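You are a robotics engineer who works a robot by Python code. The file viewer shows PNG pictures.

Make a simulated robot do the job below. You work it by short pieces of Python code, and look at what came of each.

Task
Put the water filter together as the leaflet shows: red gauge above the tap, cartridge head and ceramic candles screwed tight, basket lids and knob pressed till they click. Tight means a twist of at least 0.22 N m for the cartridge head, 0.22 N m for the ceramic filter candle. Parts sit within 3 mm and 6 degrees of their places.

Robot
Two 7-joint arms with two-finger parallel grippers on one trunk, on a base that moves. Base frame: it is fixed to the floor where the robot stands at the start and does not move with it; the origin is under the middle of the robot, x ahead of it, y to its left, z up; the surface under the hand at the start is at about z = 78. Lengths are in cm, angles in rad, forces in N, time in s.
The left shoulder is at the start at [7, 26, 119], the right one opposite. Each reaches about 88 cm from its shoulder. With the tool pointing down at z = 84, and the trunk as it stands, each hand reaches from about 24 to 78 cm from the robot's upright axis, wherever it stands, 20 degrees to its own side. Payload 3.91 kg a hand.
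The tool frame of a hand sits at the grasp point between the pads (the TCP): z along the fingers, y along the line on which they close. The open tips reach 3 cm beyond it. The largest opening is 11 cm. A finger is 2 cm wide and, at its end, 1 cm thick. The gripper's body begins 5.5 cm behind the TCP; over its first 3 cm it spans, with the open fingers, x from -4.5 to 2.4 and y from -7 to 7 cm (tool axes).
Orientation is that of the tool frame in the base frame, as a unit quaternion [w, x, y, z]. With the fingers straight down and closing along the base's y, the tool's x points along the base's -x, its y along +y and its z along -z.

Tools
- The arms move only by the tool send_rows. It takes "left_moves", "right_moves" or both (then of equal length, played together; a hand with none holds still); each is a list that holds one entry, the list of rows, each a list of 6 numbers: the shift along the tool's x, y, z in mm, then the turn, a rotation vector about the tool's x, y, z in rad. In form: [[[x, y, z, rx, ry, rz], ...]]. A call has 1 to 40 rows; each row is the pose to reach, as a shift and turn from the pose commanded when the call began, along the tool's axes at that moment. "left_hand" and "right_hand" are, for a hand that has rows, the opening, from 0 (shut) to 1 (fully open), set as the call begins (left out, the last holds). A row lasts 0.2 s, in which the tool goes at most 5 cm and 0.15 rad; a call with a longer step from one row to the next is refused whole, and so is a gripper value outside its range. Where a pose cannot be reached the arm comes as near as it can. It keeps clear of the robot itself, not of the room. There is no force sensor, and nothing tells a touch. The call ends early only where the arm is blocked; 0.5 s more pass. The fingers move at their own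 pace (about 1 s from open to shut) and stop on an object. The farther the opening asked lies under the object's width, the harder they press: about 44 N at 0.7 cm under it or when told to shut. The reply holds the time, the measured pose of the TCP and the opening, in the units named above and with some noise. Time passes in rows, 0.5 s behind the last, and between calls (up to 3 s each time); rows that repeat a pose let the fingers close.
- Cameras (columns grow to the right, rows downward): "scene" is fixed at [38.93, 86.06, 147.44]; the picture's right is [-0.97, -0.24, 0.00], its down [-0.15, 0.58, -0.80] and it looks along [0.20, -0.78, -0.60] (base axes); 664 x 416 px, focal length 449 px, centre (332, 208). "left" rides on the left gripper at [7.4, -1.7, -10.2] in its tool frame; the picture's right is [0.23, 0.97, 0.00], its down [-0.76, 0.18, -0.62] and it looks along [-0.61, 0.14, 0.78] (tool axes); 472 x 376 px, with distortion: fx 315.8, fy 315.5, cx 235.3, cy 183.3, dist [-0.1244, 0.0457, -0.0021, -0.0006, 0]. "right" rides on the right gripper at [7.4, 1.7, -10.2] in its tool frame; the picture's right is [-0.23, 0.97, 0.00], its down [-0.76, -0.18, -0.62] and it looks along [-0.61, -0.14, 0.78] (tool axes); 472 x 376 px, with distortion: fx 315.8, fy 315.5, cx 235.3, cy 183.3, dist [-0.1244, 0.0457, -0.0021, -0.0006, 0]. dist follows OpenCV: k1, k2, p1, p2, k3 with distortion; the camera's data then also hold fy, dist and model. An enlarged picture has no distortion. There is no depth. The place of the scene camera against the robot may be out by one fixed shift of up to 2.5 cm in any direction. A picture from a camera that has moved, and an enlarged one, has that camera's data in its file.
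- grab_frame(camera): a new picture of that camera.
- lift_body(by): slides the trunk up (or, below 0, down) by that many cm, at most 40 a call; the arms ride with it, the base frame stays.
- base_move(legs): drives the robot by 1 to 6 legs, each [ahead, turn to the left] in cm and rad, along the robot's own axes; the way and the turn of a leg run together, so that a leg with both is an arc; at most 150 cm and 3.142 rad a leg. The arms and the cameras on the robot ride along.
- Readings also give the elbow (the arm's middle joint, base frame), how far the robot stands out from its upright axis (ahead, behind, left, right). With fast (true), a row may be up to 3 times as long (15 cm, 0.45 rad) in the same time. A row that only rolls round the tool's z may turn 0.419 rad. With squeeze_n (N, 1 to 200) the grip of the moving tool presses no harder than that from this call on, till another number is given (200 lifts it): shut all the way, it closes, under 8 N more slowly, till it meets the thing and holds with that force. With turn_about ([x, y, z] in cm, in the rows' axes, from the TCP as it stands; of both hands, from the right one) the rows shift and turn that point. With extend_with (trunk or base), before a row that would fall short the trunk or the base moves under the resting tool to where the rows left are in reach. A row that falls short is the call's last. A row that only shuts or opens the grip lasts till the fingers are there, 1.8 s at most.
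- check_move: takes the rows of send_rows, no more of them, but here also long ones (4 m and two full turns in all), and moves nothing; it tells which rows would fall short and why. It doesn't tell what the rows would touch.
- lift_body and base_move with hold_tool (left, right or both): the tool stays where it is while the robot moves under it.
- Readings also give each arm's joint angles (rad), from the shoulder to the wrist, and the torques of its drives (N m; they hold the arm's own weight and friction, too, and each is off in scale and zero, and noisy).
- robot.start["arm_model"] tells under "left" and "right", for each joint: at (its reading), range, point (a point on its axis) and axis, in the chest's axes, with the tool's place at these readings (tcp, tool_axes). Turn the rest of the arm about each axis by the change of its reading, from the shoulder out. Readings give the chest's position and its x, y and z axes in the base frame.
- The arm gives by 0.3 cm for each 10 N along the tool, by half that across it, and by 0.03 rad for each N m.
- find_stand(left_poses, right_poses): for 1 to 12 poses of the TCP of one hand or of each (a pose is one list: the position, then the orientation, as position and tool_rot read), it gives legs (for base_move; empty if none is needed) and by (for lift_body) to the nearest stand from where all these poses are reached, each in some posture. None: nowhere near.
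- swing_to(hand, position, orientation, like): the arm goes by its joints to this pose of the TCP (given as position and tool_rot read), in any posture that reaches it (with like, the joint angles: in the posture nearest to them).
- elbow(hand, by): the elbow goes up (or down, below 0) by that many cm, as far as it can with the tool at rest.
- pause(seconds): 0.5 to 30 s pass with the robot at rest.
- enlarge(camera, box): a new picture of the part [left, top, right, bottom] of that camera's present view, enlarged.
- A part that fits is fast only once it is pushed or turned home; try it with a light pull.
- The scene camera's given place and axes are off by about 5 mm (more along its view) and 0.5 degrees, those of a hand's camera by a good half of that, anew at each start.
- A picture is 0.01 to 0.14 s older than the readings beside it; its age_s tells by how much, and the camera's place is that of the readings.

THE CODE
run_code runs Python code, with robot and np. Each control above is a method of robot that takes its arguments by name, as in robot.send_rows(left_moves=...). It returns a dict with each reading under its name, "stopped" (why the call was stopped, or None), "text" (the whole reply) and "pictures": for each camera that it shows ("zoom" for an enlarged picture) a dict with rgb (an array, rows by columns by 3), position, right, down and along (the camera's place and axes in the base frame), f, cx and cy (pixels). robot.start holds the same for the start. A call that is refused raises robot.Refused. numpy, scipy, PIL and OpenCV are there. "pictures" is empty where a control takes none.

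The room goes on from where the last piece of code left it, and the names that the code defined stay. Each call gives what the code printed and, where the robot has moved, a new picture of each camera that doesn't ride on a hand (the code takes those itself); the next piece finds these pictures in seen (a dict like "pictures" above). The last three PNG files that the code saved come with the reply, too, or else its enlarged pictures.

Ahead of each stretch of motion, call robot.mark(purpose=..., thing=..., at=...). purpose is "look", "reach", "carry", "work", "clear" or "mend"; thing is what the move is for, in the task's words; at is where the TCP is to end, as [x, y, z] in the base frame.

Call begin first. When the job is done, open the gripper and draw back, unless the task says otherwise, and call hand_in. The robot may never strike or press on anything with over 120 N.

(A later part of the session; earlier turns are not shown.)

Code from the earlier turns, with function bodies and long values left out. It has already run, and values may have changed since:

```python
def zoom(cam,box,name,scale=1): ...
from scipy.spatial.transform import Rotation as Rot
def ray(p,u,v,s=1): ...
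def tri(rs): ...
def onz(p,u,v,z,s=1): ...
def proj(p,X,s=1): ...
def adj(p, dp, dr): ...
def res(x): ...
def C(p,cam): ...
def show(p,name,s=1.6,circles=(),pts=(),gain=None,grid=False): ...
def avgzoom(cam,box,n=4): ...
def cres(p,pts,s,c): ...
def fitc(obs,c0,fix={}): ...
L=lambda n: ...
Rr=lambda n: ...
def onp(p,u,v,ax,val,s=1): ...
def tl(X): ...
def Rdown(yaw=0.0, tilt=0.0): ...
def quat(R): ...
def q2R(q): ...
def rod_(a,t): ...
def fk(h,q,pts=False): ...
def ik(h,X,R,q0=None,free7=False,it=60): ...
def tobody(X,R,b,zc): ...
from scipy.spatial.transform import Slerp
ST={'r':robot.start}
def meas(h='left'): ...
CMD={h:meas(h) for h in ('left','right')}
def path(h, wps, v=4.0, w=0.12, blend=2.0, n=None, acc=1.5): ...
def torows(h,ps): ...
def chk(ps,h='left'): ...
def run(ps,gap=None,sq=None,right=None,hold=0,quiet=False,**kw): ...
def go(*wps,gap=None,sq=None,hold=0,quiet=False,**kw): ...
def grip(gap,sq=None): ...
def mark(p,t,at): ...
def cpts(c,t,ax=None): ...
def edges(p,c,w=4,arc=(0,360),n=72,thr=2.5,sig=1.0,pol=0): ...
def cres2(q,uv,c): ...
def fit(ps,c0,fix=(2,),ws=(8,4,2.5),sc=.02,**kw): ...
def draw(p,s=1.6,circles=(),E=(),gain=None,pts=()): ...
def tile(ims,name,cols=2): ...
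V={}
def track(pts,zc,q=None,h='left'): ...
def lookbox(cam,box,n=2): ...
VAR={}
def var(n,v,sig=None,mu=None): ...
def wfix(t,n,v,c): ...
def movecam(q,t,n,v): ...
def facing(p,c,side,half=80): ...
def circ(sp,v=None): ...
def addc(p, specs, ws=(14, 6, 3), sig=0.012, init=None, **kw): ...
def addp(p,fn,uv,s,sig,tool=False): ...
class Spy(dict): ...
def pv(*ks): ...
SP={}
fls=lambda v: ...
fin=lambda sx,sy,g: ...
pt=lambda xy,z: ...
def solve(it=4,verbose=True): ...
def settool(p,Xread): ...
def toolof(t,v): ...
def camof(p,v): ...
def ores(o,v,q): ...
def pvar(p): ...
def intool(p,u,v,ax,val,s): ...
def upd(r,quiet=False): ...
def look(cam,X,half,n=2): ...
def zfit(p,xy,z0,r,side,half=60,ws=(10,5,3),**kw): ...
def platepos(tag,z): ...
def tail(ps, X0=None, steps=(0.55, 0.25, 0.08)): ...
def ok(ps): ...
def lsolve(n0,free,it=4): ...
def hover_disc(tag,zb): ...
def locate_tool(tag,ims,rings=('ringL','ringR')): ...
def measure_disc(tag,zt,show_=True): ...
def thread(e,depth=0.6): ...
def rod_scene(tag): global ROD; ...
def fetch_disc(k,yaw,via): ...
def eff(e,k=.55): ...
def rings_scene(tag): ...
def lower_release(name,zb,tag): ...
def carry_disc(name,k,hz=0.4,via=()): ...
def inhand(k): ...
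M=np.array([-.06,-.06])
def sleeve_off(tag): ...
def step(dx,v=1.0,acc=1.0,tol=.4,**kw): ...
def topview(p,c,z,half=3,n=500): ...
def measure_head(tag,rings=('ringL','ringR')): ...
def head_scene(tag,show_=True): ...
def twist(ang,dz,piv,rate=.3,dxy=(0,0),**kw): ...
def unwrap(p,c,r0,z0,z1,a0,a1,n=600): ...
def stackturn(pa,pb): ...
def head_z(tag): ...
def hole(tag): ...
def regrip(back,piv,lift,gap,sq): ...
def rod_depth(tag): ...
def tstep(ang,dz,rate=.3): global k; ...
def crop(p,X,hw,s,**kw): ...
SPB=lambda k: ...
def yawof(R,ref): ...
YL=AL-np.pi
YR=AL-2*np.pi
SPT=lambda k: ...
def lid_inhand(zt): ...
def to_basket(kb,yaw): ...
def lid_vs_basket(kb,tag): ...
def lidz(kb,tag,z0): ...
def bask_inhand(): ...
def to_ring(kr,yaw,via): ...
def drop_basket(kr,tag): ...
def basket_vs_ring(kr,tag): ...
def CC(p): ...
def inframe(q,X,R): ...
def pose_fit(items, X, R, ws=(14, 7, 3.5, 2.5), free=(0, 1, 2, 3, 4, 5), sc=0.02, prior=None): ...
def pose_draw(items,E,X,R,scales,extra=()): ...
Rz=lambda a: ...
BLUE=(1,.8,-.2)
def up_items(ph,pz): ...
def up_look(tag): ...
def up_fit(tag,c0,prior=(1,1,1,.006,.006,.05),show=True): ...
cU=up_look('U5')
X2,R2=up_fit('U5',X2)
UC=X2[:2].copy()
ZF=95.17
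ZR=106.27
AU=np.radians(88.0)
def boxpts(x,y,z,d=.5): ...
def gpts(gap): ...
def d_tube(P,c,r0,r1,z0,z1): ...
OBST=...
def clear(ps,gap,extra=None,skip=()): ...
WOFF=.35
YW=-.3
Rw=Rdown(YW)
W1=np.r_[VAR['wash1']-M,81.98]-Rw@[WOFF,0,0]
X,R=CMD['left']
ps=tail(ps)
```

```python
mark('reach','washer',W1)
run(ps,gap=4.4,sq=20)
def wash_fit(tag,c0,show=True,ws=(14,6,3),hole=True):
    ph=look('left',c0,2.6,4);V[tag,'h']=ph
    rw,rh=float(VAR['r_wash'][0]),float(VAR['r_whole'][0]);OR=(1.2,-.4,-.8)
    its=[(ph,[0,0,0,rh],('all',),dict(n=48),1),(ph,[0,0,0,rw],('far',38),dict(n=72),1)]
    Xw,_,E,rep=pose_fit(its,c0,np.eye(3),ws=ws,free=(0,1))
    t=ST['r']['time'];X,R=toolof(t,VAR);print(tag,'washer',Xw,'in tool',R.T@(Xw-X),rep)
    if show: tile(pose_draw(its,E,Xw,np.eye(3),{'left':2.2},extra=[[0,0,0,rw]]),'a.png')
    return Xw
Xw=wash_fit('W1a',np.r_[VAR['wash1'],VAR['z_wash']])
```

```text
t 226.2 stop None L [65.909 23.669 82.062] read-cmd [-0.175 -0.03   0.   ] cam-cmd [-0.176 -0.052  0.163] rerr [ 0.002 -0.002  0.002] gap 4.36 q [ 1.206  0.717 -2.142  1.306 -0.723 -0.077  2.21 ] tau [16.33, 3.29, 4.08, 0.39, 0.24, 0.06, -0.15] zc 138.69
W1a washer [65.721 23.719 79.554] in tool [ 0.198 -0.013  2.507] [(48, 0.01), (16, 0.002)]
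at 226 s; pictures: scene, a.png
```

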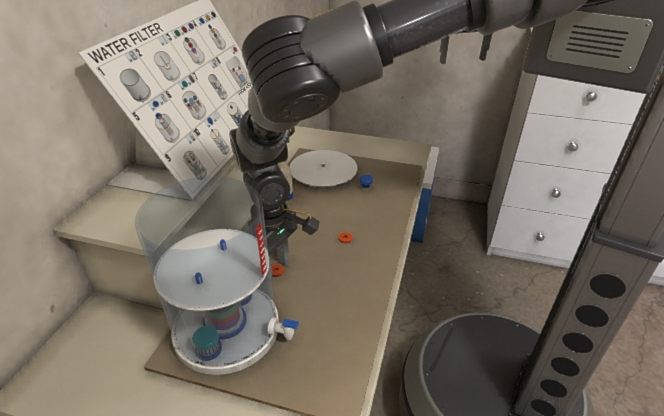

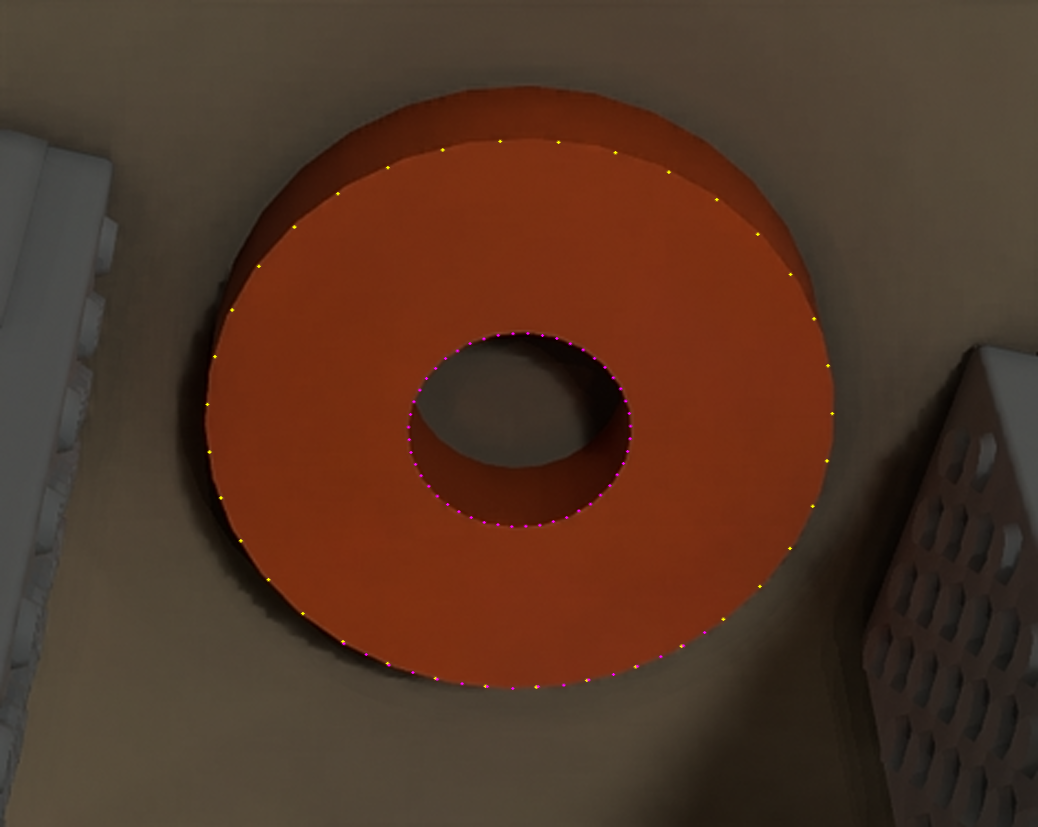

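```python
grip(0,20)
Xw=wash_fit('W1b',Xw,ws=(8,4,3))
t=ST['r']['time'];X,R=toolof(t,VAR);WB=R.T@(Xw-X)
uA=np.array([np.cos(AU),np.sin(AU)]);STUD={'L':UC+4.01*uA,'R':UC-4.01*uA}
def stud_scene(k,show=None):
    p=look('scene',np.r_[STUD[k],ZF+1],2,4);c=np.r_[STUD[k],ZF,.483]
    c,E,st=fit(p,c,fix=(2,3),ws=(5,3,2),arc=facing(p,c,'near',80),n=48,pol=BLUE)
    ct=np.r_[c[:2],ZF+1.75,.38];ct,E2,st2=fit(p,ct,fix=(0,1),ws=(5,3,2),arc=facing(p,ct,'far',60),n=48,pol=BLUE);print(k,c,st,'top',ct,st2)
    if show is not None: show.append(crop(p,c[:3]+[0,0,.8],300,6,E=E+E2,circles=[ct]))
    return c,ct
ims=[];cL=stud_scene('L',ims);cR=stud_scene('R',ims);tile(ims,'b.png');print(STUD)
RL=Rdown(YL);Xh=np.r_[STUD['L']-M,ZF+1.75+.35+.6]-RL@WB
X,R=CMD['left']
ps=tail(path('left',[(X+[0,-.4,9],R),(np.r_[X[:2]+[0,-1.2],111.8],Rdown(-.45)),(np.r_[Xh[:2]-.8*uA,111.8],RL),(Xh+np.r_[-.4*uA,3],RL),(Xh,RL)],v=4.5,w=.14,blend=1.6))
for p in ps: print(p[0].round(1),round(yawof(p[1],-1),2))
clear(ps,3.2);ok(ps);print(Xh)
```

```text
t 227.5 stop None L [65.94  23.69  82.058] read-cmd [-0.145 -0.01  -0.01 ] cam-cmd [-0.145 -0.031  0.167] rerr [ 0.001 -0.001  0.002] gap 3.1 q [ 1.206  0.716 -2.142  1.302 -0.724 -0.075  2.208] tau [16.89, 2.77, 4.96, 1.16, -0.02, -0.04, -0.13] zc 138.69
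W1b washer [65.721 23.763 79.554] in tool [0.233 0.003 2.504] [(48, 0.01), (16, 0.003)]
L [69.609 43.829 95.17   0.483] (20, 0.003) top [69.609 43.829 96.919  0.385] (16, 0.001)
R [69.317 35.83  95.17   0.483] (22, 0.006) top [69.317 35.83  96.923  0.379] (16, 0.003)
{'L': array([69.6  , 43.859]), 'R': array([69.32 , 35.844])}
[66.1 23.7 82.9] -0.3
[66.1 23.6 85.2] -0.3
[66.1 23.4 88.9] -0.3
[66.1 23.2 93.3] -0.32
[66.1 23.1 97.7] -0.35
[ 66.1  22.9 102. ] -0.38
[ 66.1  22.7 106.4] -0.41
[ 66.1  22.6 110.7] -0.44
[ 66.4  24.3 111.8] -0.55
[ 66.8  26.7 111.8] -0.69
[ 67.2  29.1 111.8] -0.82
[ 67.6  31.5 111.8] -0.96
[ 68.1  33.9 111.8] -1.1
[ 68.5  36.3 111.8] -1.23
[ 68.9  38.7 111.8] -1.37
[ 69.3  41.  111.8] -1.5
[ 69.6  42.9 110.7] -1.6
[ 69.6  43.1 106.4] -1.61
[ 69.6  43.4 103. ] -1.61
[ 69.6  43.6 101.2] -1.61
[ 69.6  43.6 100.7] -1.61
[ 69.6  43.7 100.5] -1.61
[ 69.6  43.7 100.4] -1.61
clearance {'tank': (0.36, 22), 'cand1': (1.69, 0), 'cand2': (19.18, 1), 'shelf': (7.82, 20)}
[ 69.648  43.687 100.374]
at 228 s; pictures: scene, a.png, b.png
```

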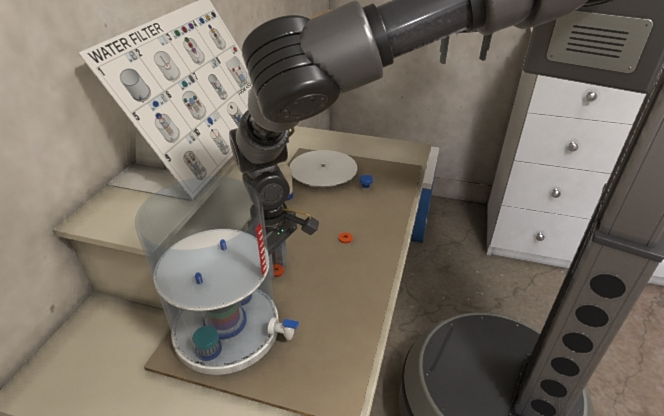

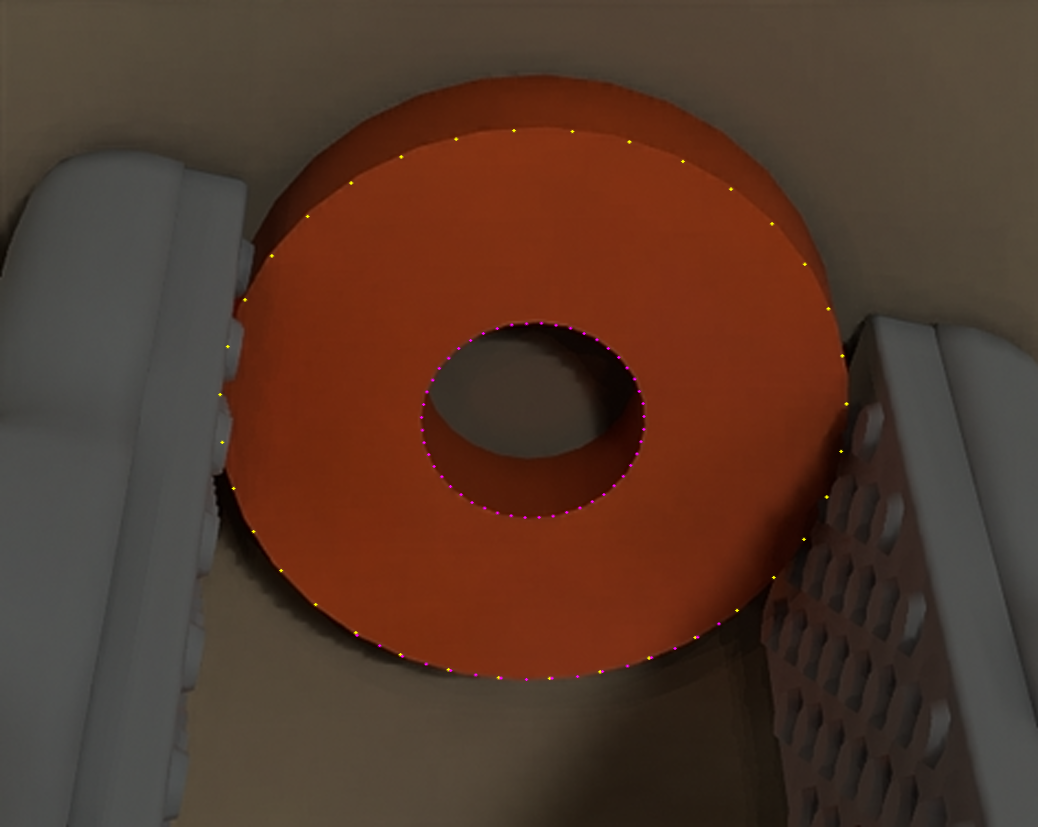

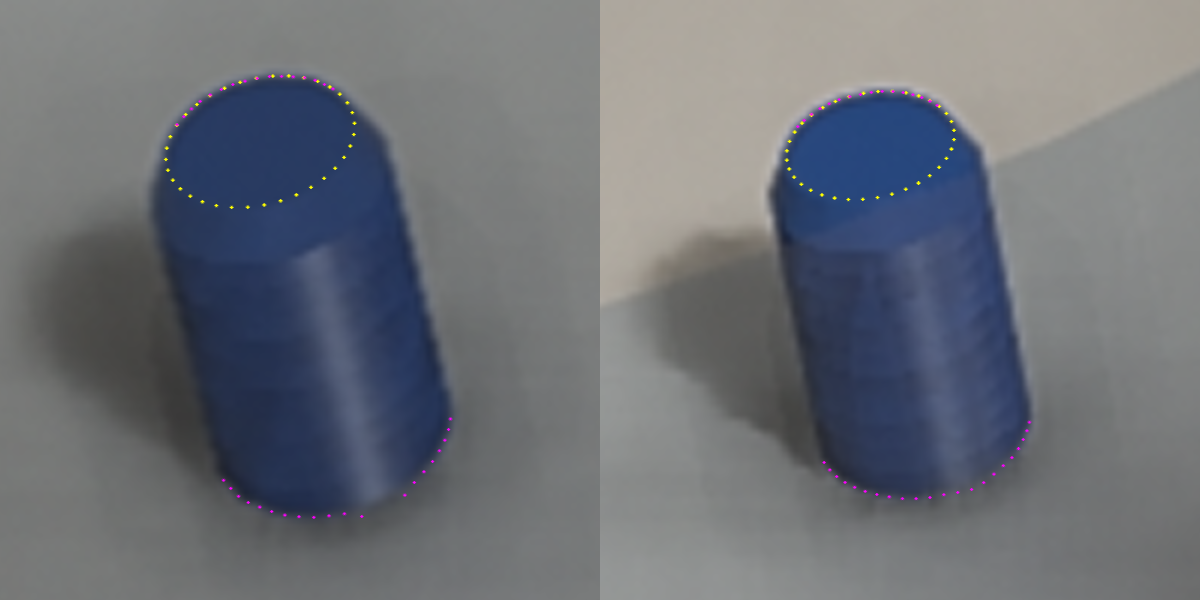

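```python
STUD={'L':np.array([69.605,43.84]),'R':np.array([69.32,35.835])};ZS=96.92
Xh=np.r_[STUD['L']-M,ZS+.55+.6]-RL@WB
X,R=CMD['left']
ps=tail(path('left',[(X+[0,-.4,9],R),(np.r_[X[:2]+[0,-1.2],111.8],Rdown(-.45)),(np.r_[Xh[:2]-.8*uA,111.8],RL),(Xh+np.r_[-.4*uA,3],RL),(Xh,RL)],v=4.5,w=.14,blend=1.6))
mark('carry','washer',Xh-[0,0,2.25])
run(ok(ps))
def wash_vs_stud(k,tag):
    t=ST['r']['time'];X,R=toolof(t,VAR);c0=X+R@WB
    ph=look('left',c0,2.8,4);ps_=look('scene',c0-[0,0,1],2,6);V[tag,'h']=ph;V[tag,'s']=ps_
    rw,rh=float(VAR['r_wash'][0]),float(VAR['r_whole'][0])+.01;OR=(-.2,1,1)
    its=[(ph,[0,0,0,rh],('far',80),dict(n=48),1),(ph,[0,0,0,rw],('far',38),dict(n=72,pol=OR),1),(ph,[0,0,.61*-1,rw],('near',40),dict(n=72,pol=OR),1)]
    Xw,_,E,rep=pose_fit(its,c0,np.eye(3),ws=(8,4,3),free=(0,1))
    c=np.r_[STUD[k],ZF,.483]
    cb,Eb,st=fit(ph,c,fix=(2,3),ws=(10,5,3),arc=facing(ph,c,'near',60),n=48,pol=BLUE)
    its2=[(ps_,[0,0,0,rh],('all',),dict(n=48),1),(ps_,[0,0,-.61,rw],('near',50),dict(n=72,pol=OR),1)]
    Xs,_,E2,rep2=pose_fit(its2,c0,np.eye(3),ws=(6,4,2.5),free=(0,1))
    cs,Es,st2=fit(ps_,c,fix=(2,3),ws=(5,3,2),arc=facing(ps_,c,'near',80),n=48,pol=BLUE)
    print('washer in tool',R.T@(Xw-X),'z',c0[2].round(2),'| tool-based',Xw[:2]-STUD[k],'| hand cam',Xw[:2]-cb[:2],rep,st,'| scene',Xs[:2]-cs[:2],rep2,st2)
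    tile([draw(ph,1.9,E=E+Eb,gain=(5,170)),crop(ps_,c0-[0,0,.8],400,3,E=E2+Es)],'a.png')
    return Xw[:2]-STUD[k],Xw[:2]-cb[:2],Xs[:2]-cs[:2]
e=wash_vs_stud('L','W1c')
```

```text
t 232.6 stop None L [ 69.559  43.715 100.607] read-cmd [-0.144  0.102  0.016] cam-cmd [-0.045 -0.008  0.05 ] rerr [-0.004 -0.001  0.001] gap 3.06 q [ 1.625  1.168 -2.145  1.349 -1.056  0.134  0.469] tau [13.96, -1.06, 6.24, 0.07, 0.09, 0.09, -0.02] zc 138.91
numpy/_core/fromnumeric.py:3860: RuntimeWarning: Mean of empty slice.
  return _methods._mean(a, axis=axis, dtype=dtype,
numpy/_core/_methods.py:144: RuntimeWarning: invalid value encountered in scalar divide
  ret = ret.dtype.type(ret / rcount)
washer in tool [ 0.235 -0.002  2.504] z 98.1 | tool-based [-0.037  0.099] | hand cam [-0.037  0.099] [(17, -0.001), (16, 0.002), (16, 0.002)] (0, nan) | scene [-0.009  0.124] [(47, 0.0), (12, -0.007)] (19, 0.002)
at 233 s; pictures: scene, a.png
```

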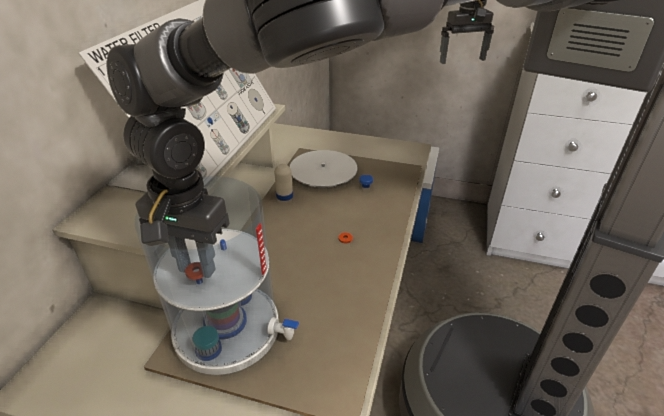

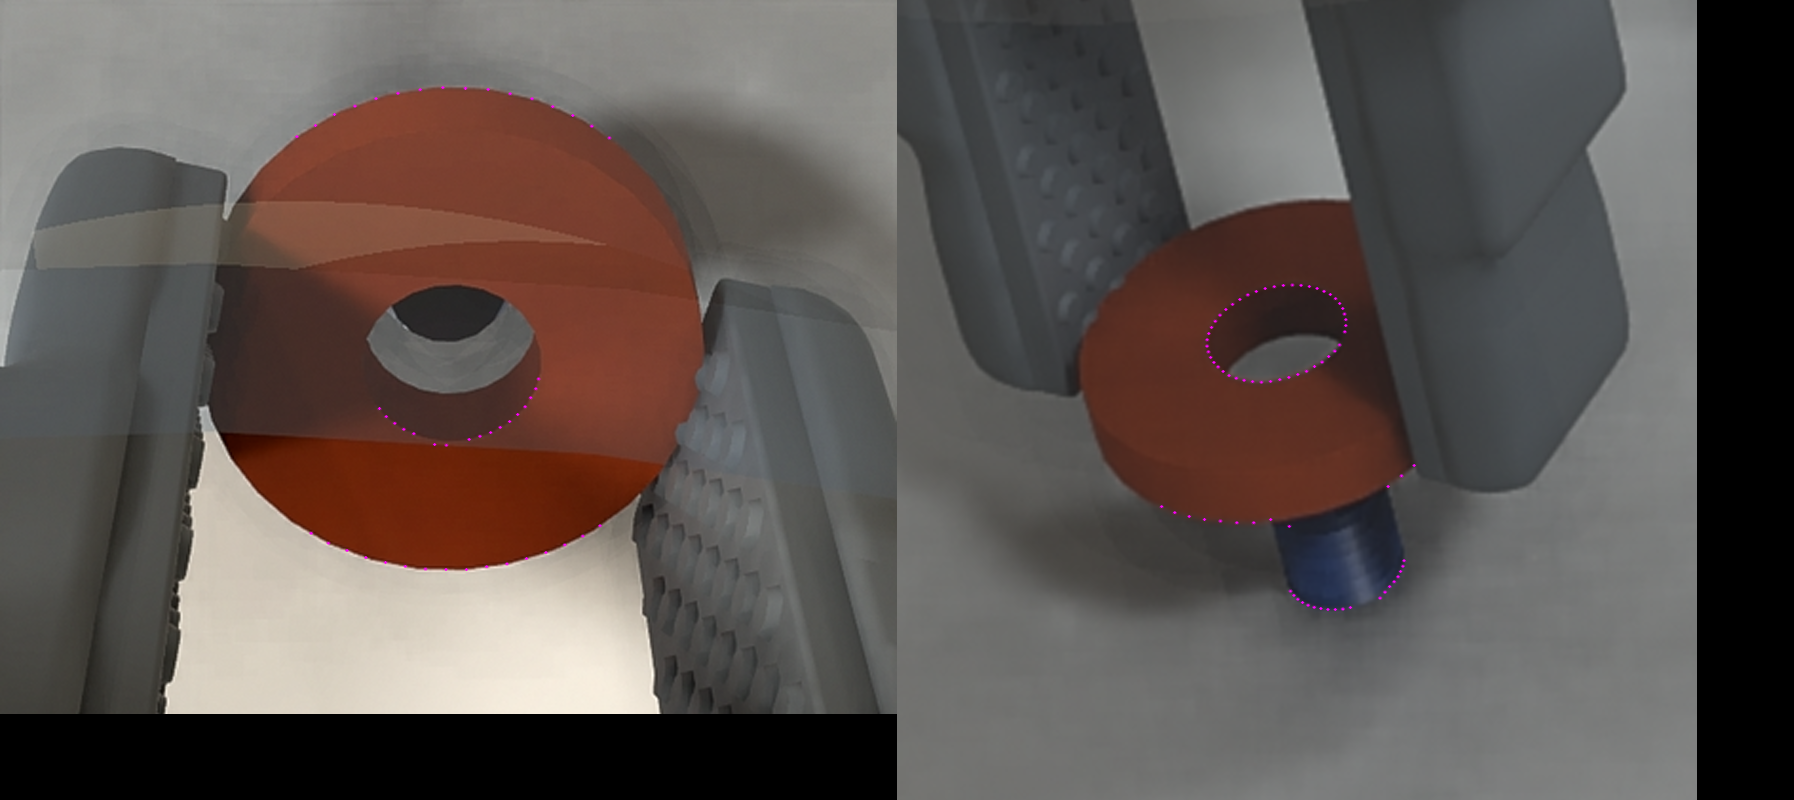

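```python
def stud_top(k,tag):
    ph=V[tag,'h'];X,R=toolof(ph['t'],VAR);c=np.r_[STUD[k],ZS,.375]
    ct,E,st=fit(ph,c,fix=(2,3),ws=(12,5,3),arc=facing(ph,c,'far',50),n=72,pol=1)
    e=(X+R@WB)[:2]-ct[:2];print('washer - stud top (hand cam)',e,st)
    tile([crop(ph,c[:3],300,4,E=[E[0]],gain=(5,170))],'b.png');return e
e=stud_top('L','W1c')
```

```text
washer - stud top (hand cam) [-0.01   0.131] (20, 0.001)
at 233 s; pictures: b.png
```

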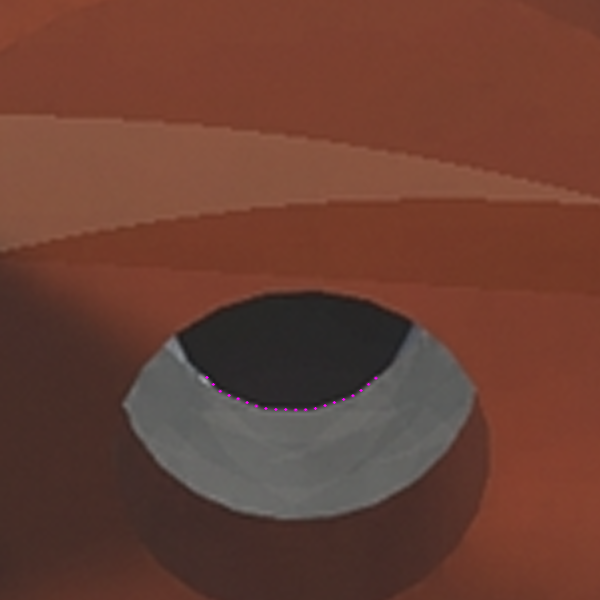

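```python
def wash_insert(k,tag,e,gain=.85):
    X,R=CMD['left'];t=ST['r']['time'];Xt,Rt=toolof(t,VAR);zb=(Xt+Rt@WB)[2]-.61;d=np.r_[-gain*np.array(e),0];h=zb-ZS
    run([(X+d+[0,0,-(h-.3)],R),(X+d+[0,0,-(h-.1)],R),(X+d+[0,0,-(h+.15)],R),(X+d+[0,0,-(h+.45)],R)])
    t=ST['r']['time'];Xt,Rt=toolof(t,VAR);c0=Xt+Rt@WB;ez=Xt[2]-CMD['left'][0][2];print('ez',ez,'washer',c0,c0[:2]-STUD[k])
    ph=look('left',c0,2.8,2);ps_=look('scene',c0-[0,0,1],2,2)
    tile([draw(ph,1.9,gain=(5,170),circles=[np.r_[c0,1.587]]),crop(ps_,c0-[0,0,.8],400,3)],'a.png');return ez
ez=wash_insert('L','W1d',[-.01,.125])
```

```text
t 233.8 stop None L [69.583 43.625 99.646] read-cmd [-0.072  0.069  0.118] cam-cmd [-0.087  0.058  0.069] rerr [-0.005 -0.002 -0.001] gap 3.06 q [ 1.592  1.155 -2.143  1.335 -1.03   0.134  0.475] tau [13.83, 0.3, 6.36, -0.62, 0.09, -0.07, -0.04] zc 138.91
ez 0.09376419770268285 washer [69.6   43.844 97.141] [-0.005  0.004]
at 234 s; pictures: scene, a.png
```

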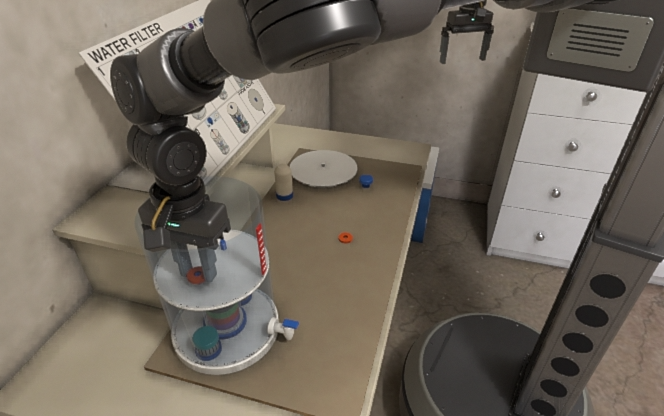

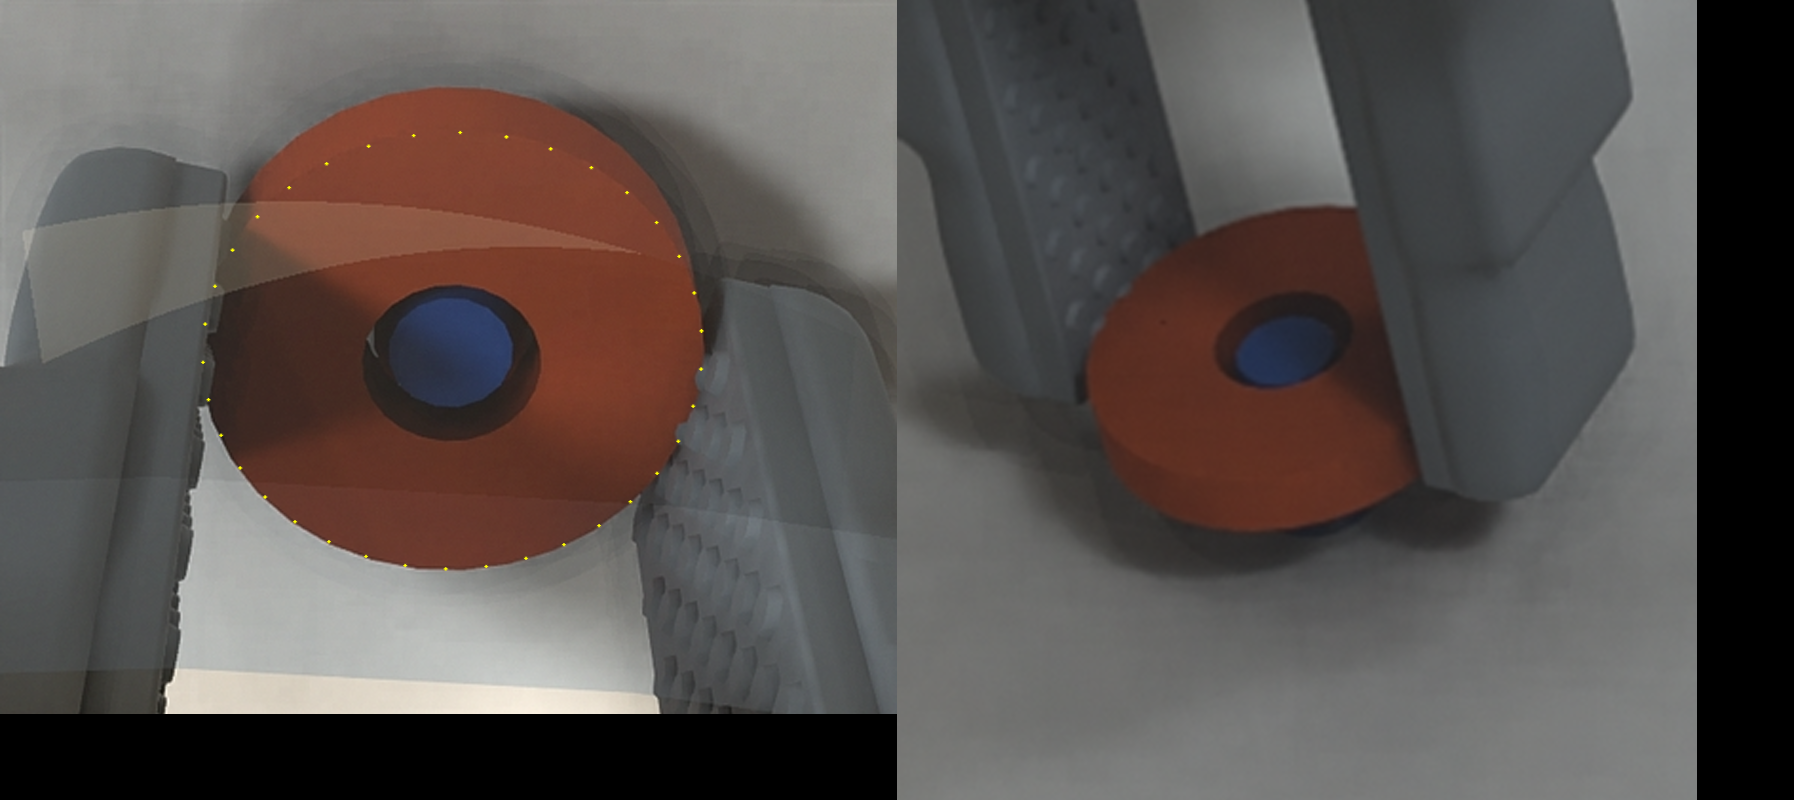

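```python
def wash_finish(k,tag):
    X,R=CMD['left'];t=ST['r']['time'];Xt,Rt=toolof(t,VAR);h=(Xt+Rt@WB)[2]-.61-ZF
    run([(X+[0,0,-h*f],R) for f in(.3,.65,.9,1.0)])
    mark('clear','washer',CMD['left'][0]+[0,0,13])
    grip(3.9)
    c0=np.r_[STUD[k],ZF+.61];ph=look('left',c0,2.8,3);ps_=look('scene',c0,2,4);V[tag,'h']=ph;V[tag,'s']=ps_
    cs=[np.r_[c0,1.587],np.r_[STUD[k],ZS,.38]]
    tile([draw(ph,1.9,gain=(5,170),circles=cs),crop(ps_,c0,400,3,circles=cs)],'a.png')
wash_finish('L','W1e')
YW=-3.2;Rw=Rdown(YW);WOFF=.33
W2=np.r_[VAR['wash2']-M,81.98]-Rw@[WOFF,0,0]
X,R=CMD['left']
ps=tail(path('left',[(X+np.r_[-.3*uA,5],R),(X+np.r_[-1.2*uA,13.2],R),(np.r_[61,24,111],Rdown(-2.4)),(W2+[0,0,10],Rw),(W2,Rw)],v=4.6,w=.145,blend=1.8))
for p in ps: print(p[0].round(1),round(yawof(p[1],-3),2))
clear(ps,4.4);ok(ps);print(W2)
```

```text
t 234.9 stop None L [69.61  43.533 98.208] read-cmd [-0.012  0.009  0.089] cam-cmd [-0.092 -0.065 -0.056] rerr [-0.006  0.001 -0.003] gap 3.06 q [ 1.555  1.143 -2.14   1.316 -0.997  0.136  0.475] tau [13.27, 0.12, 5.93, -0.68, 0.05, -0.17, -0.01] zc 138.91
t 235.9 stop None L [69.624 43.522 98.188] read-cmd [ 0.008 -0.001  0.069] cam-cmd [-0.084 -0.078 -0.075] rerr [-0.006  0.002 -0.002] gap 3.91 q [ 1.553  1.141 -2.14   1.314 -0.997  0.138  0.475] tau [13.9, 0.21, 5.41, -0.57, 0.14, 0.09, -0.16] zc 138.91
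[69.7 43.5 99. ] -1.61
[ 69.7  43.4 101.3] -1.61
[ 69.6  43.1 105. ] -1.61
[ 69.6  42.6 109.3] -1.61
[ 68.8  40.7 111.4] -1.68
[ 67.3  37.5 111.3] -1.82
[ 65.9  34.3 111.2] -1.95
[ 64.4  31.2 111.2] -2.09
[ 62.9  28.  111.1] -2.23
[ 61.4  24.8 111. ] -2.37
[ 60.1  22.2 108.6] -2.5
[ 58.8  19.8 105.3] -2.64
[ 57.6  17.5 102. ] -2.78
[56.3 15.1 98.8] -2.91
[55.1 12.7 95.5] -3.05
[53.9 10.5 92.2] -3.18
[53.7 10.2 87.9] -3.2
[53.7 10.2 84.5] -3.2
[53.7 10.2 82.9] -3.2
[53.7 10.2 82.3] -3.2
[53.7 10.2 82.1] -3.2
[53.7 10.2 82. ] -3.2
clearance {'tank': (0.45, 0), 'cand1': (15.1, 21), 'cand2': (14.1, 21), 'shelf': (7.81, 0)}
[53.727 10.158 81.98 ]
at 236 s; pictures: scene, a.png
```

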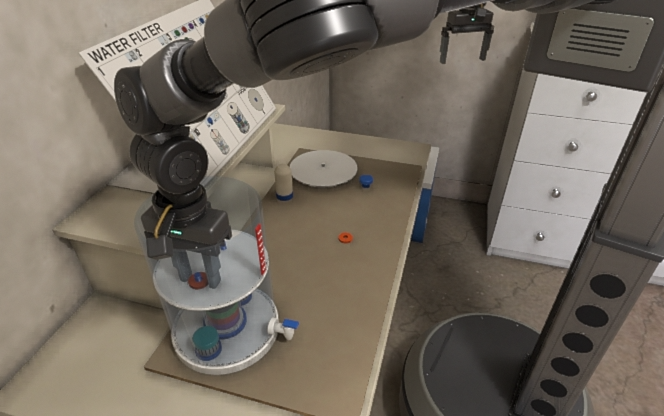

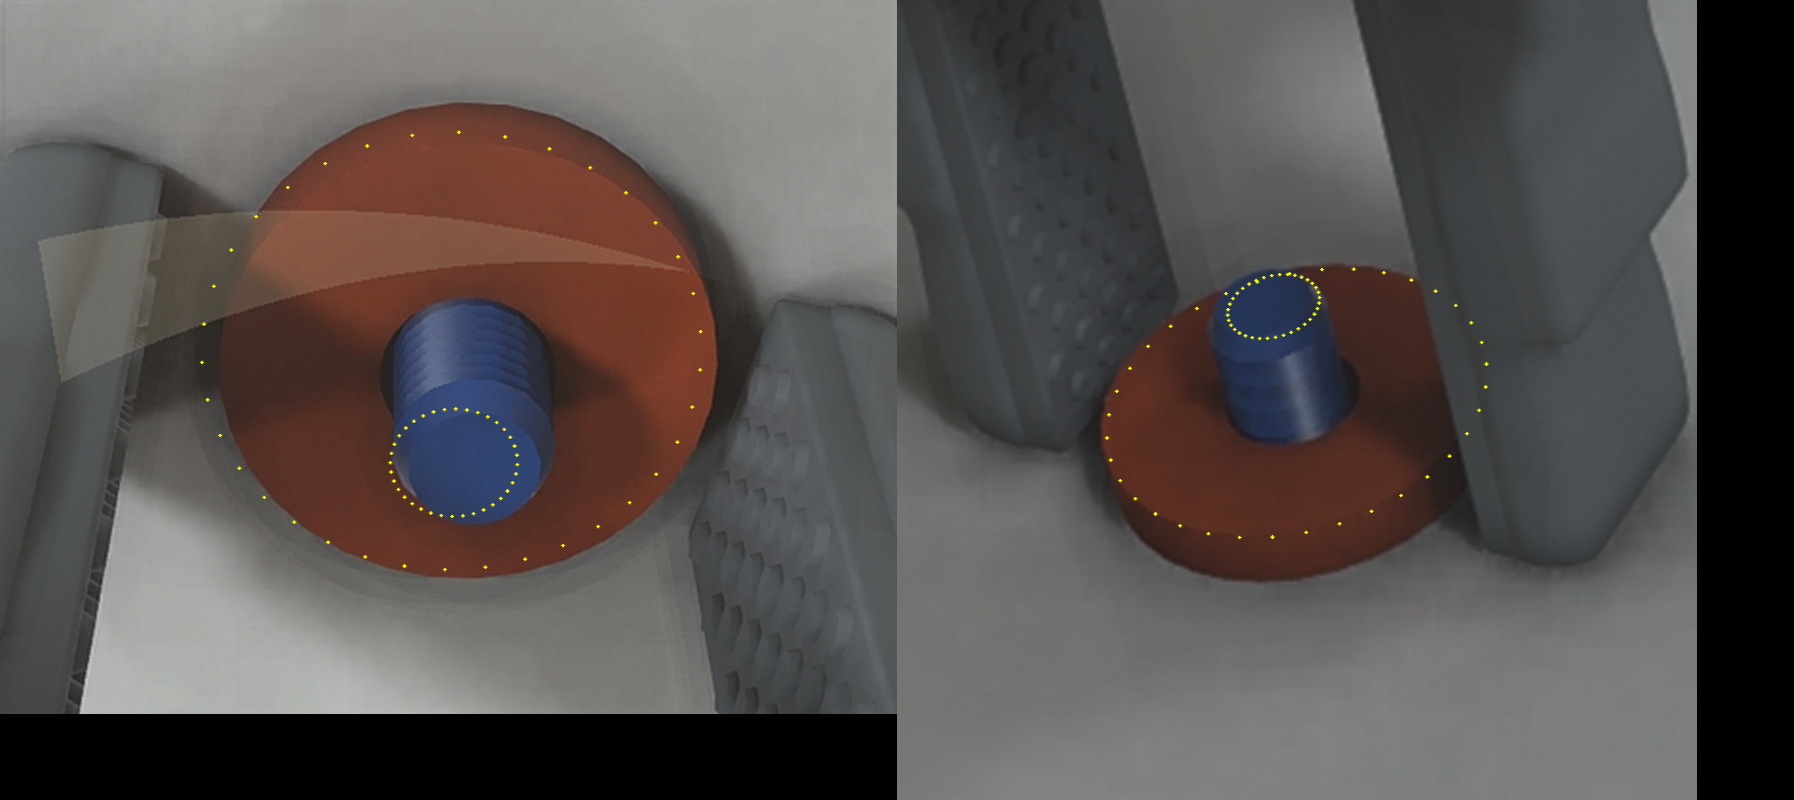

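```python
mark('reach','washer',W2)
run(ps,gap=4.4,sq=20)
Xw=wash_fit('W2a',np.r_[VAR['wash2'],VAR['z_wash']])
ims=[];cR=stud_scene('R',ims);tile(ims,'b.png')
```

```text
t 240.8 stop None L [53.748 10.017 82.052] read-cmd [ 0.003 -0.118  0.04 ] cam-cmd [ 0.038 -0.163  0.105] rerr [-0.002  0.    -0.003] gap 4.39 q [ 1.194  0.497 -2.183  1.662 -0.796 -0.394 -0.223] tau [16.63, 1.06, 5.02, 2.61, 0.15, -0.04, -0.05] zc 138.64
W2a washer [53.961 10.032 79.554] in tool [ 0.212 -0.033  2.498] [(48, 0.009), (16, 0.003)]
R [69.382 35.803 95.17   0.483] (21, 0.006) top [69.382 35.803 96.915  0.379] (16, 0.001)
at 241 s; pictures: scene, a.png, b.png
```

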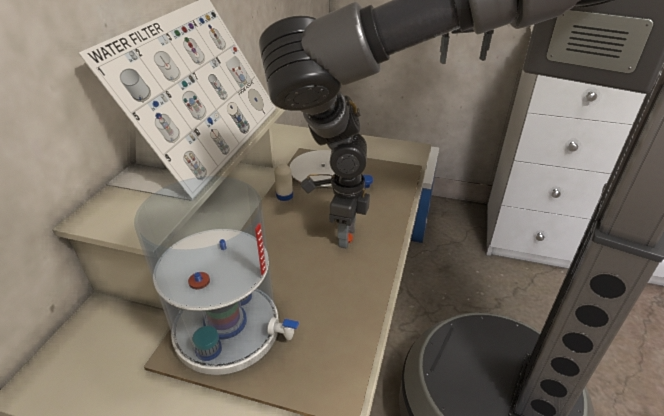

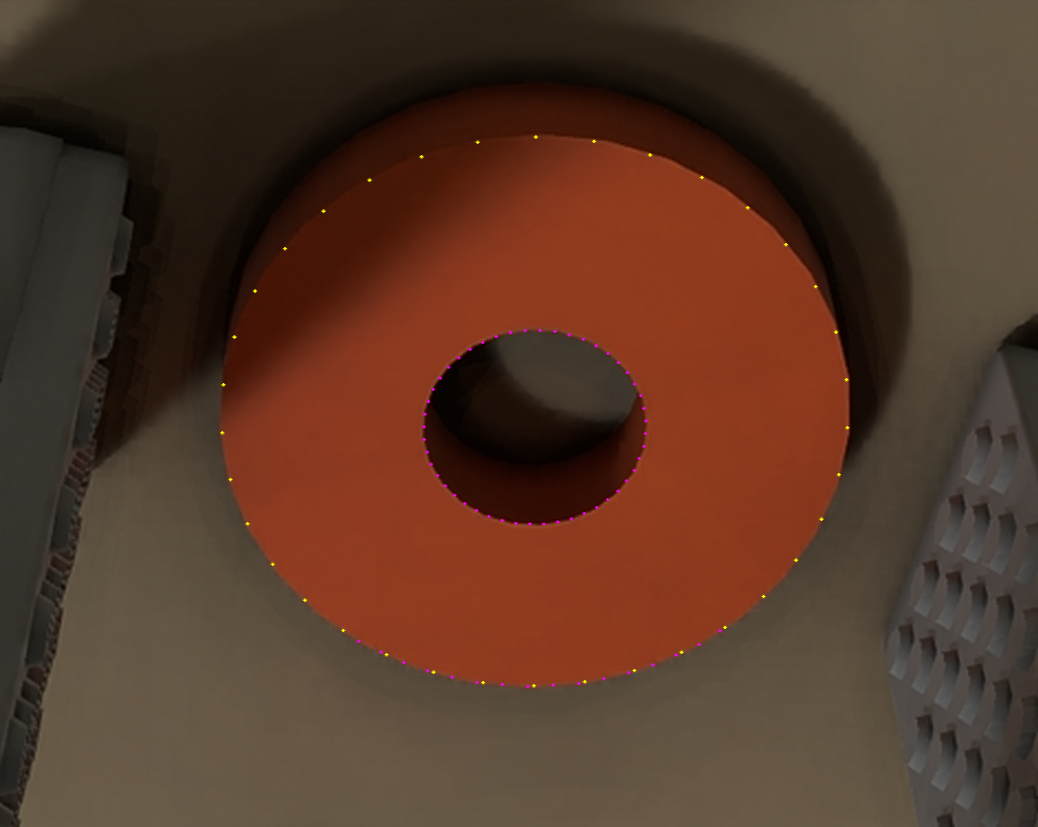

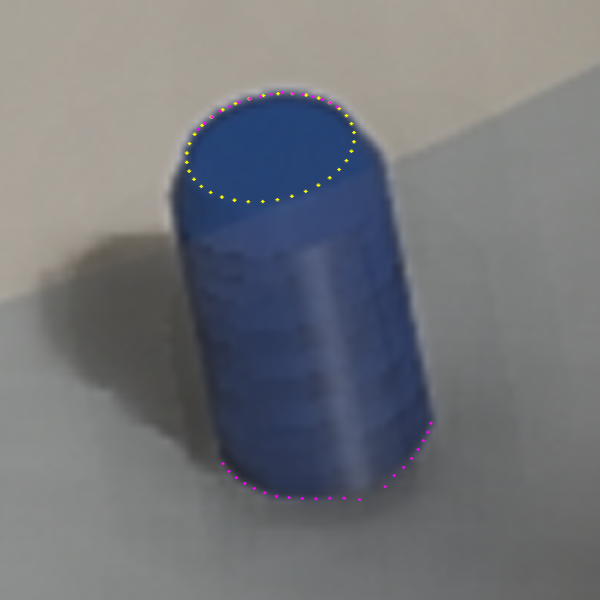

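```python
grip(0,20)
Xw=wash_fit('W2b',Xw,ws=(8,4,3))
t=ST['r']['time'];X,R=toolof(t,VAR);WB=R.T@(Xw-X)
STUD={'L':STUD['L']+[.055,-.03],'R':np.array([69.38,35.805])};UC=(STUD['L']+STUD['R'])/2
RR=Rdown(YR);Xh=np.r_[STUD['R']-M,ZS+.55+.6]-RR@WB
X,R=CMD['left']
ps=tail(path('left',[(X+[0,0,5],R),(np.r_[61,23,110.5],Rdown(-4.05)),(np.r_[Xh[:2]+.7*uA,111.8],RR),(Xh+np.r_[.4*uA,3],RR),(Xh,RR)],v=4.6,w=.145,blend=1.6))
for p in ps: print(p[0].round(1),round(yawof(p[1],-4),2))
cl=clear(ps,3.2);ok(ps);assert cl['tank'][0]>.3
mark('carry','washer',Xh-[0,0,2.25])
run(ps)
e=wash_vs_stud('R','W2c');e2=stud_top('R','W2c')
```

```text
t 241.9 stop None L [53.779  9.97  82.055] read-cmd [ 0.033 -0.168  0.04 ] cam-cmd [ 0.071 -0.207  0.11 ] rerr [-0.002  0.001 -0.003] gap 3.11 q [ 1.194  0.496 -2.182  1.66  -0.798 -0.393 -0.225] tau [16.73, 0.62, 4.43, 2.8, 0.06, -0.02, -0.05] zc 138.64
W2b washer [53.945  9.949 79.554] in tool [0.169 0.006 2.5  ] [(48, 0.009), (16, 0.004)]
[53.7 10.2 82.8] -3.2
[53.7 10.2 85.2] -3.2
[54.2 11.1 88.6] -3.26
[55.4 13.1 92.4] -3.39
[56.6 15.2 96.1] -3.53
[57.7 17.2 99.9] -3.67
[ 58.9  19.3 103.6] -3.8
[ 60.   21.3 107.4] -3.94
[ 61.3  23.5 110.5] -4.07
[ 63.   26.2 110.8] -4.21
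[ 64.7  29.  111.1] -4.35
[ 66.4  31.7 111.3] -4.49
[ 68.1  34.5 111.6] -4.63
[ 69.4  36.6 110.9] -4.75
[ 69.5  36.5 106.6] -4.75
[ 69.5  36.4 103.2] -4.75
[ 69.5  36.1 101.4] -4.75
[ 69.5  36.1 100.9] -4.75
[ 69.5  36.  100.6] -4.75
[ 69.5  36.  100.6] -4.75
clearance {'tank': (0.39, 19), 'cand1': (12.02, 19), 'cand2': (14.16, 0), 'shelf': (8.0, 14)}
t 246.3 stop None L [ 69.361  36.028 100.606] read-cmd [-0.092 -0.024  0.07 ] cam-cmd [-0.089  0.012  0.003] rerr [ 0.003 -0.004 -0.002] gap 3.06 q [ 1.7    1.072 -2.22   1.529 -1.037  0.079 -2.423] tau [14.84, -0.9, 6.01, -0.53, 0.21, -0.02, -0.03] zc 138.22
washer in tool [0.177 0.    2.5  ] z 98.11 | tool-based [-0.014  0.052] | hand cam [-0.014  0.052] [(19, -0.001), (16, 0.004), (16, 0.002)] (0, nan) | scene [ 0.02  -0.162] [(48, -0.005), (10, -0.021)] (20, 0.002)
washer - stud top (hand cam) [-0.069 -0.023] (20, 0.002)
at 246 s; pictures: scene, a.png, b.png
```

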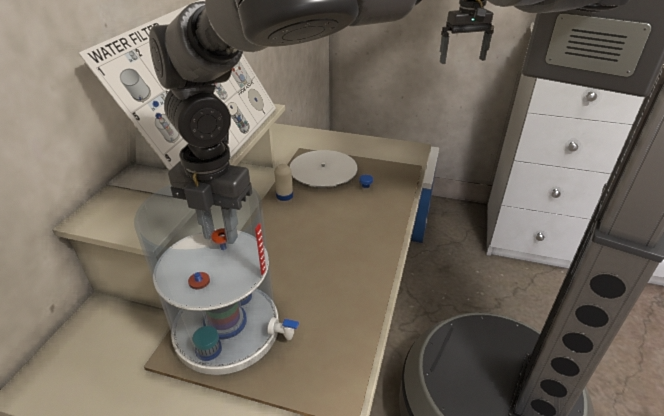

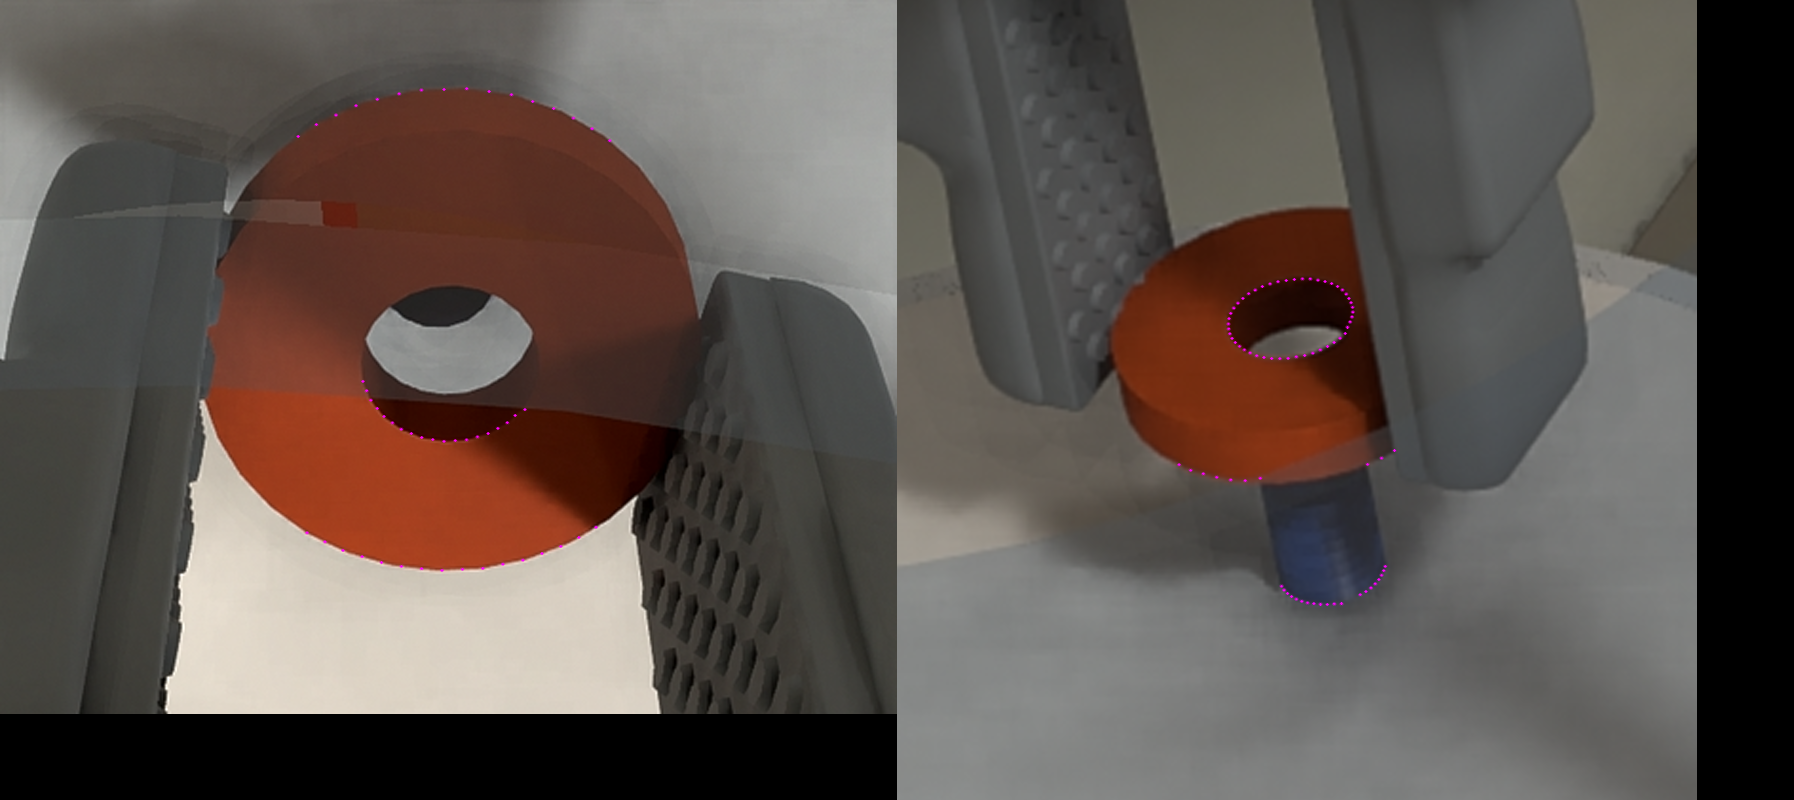

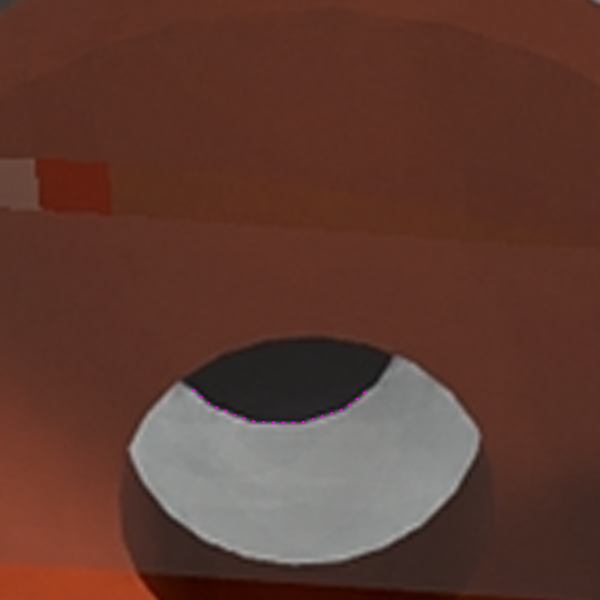

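```python
ez=wash_insert('R','W2d',[-.05,-.07],gain=.75)
```

```text
t 247.7 stop None L [69.428 36.001 99.607] read-cmd [-0.099 -0.126  0.015] cam-cmd [-0.024 -0.043  0.11 ] rerr [ 0.001 -0.004 -0.001] gap 3.06 q [ 1.639  1.075 -2.155  1.504 -1.047  0.061 -2.443] tau [15.39, -1.31, 5.44, -0.25, 0.13, 0.1, -0.15] zc 137.97
ez 0.06280083771227396 washer [69.426 35.836 97.107] [0.046 0.031]
at 248 s; pictures: scene, a.png
```

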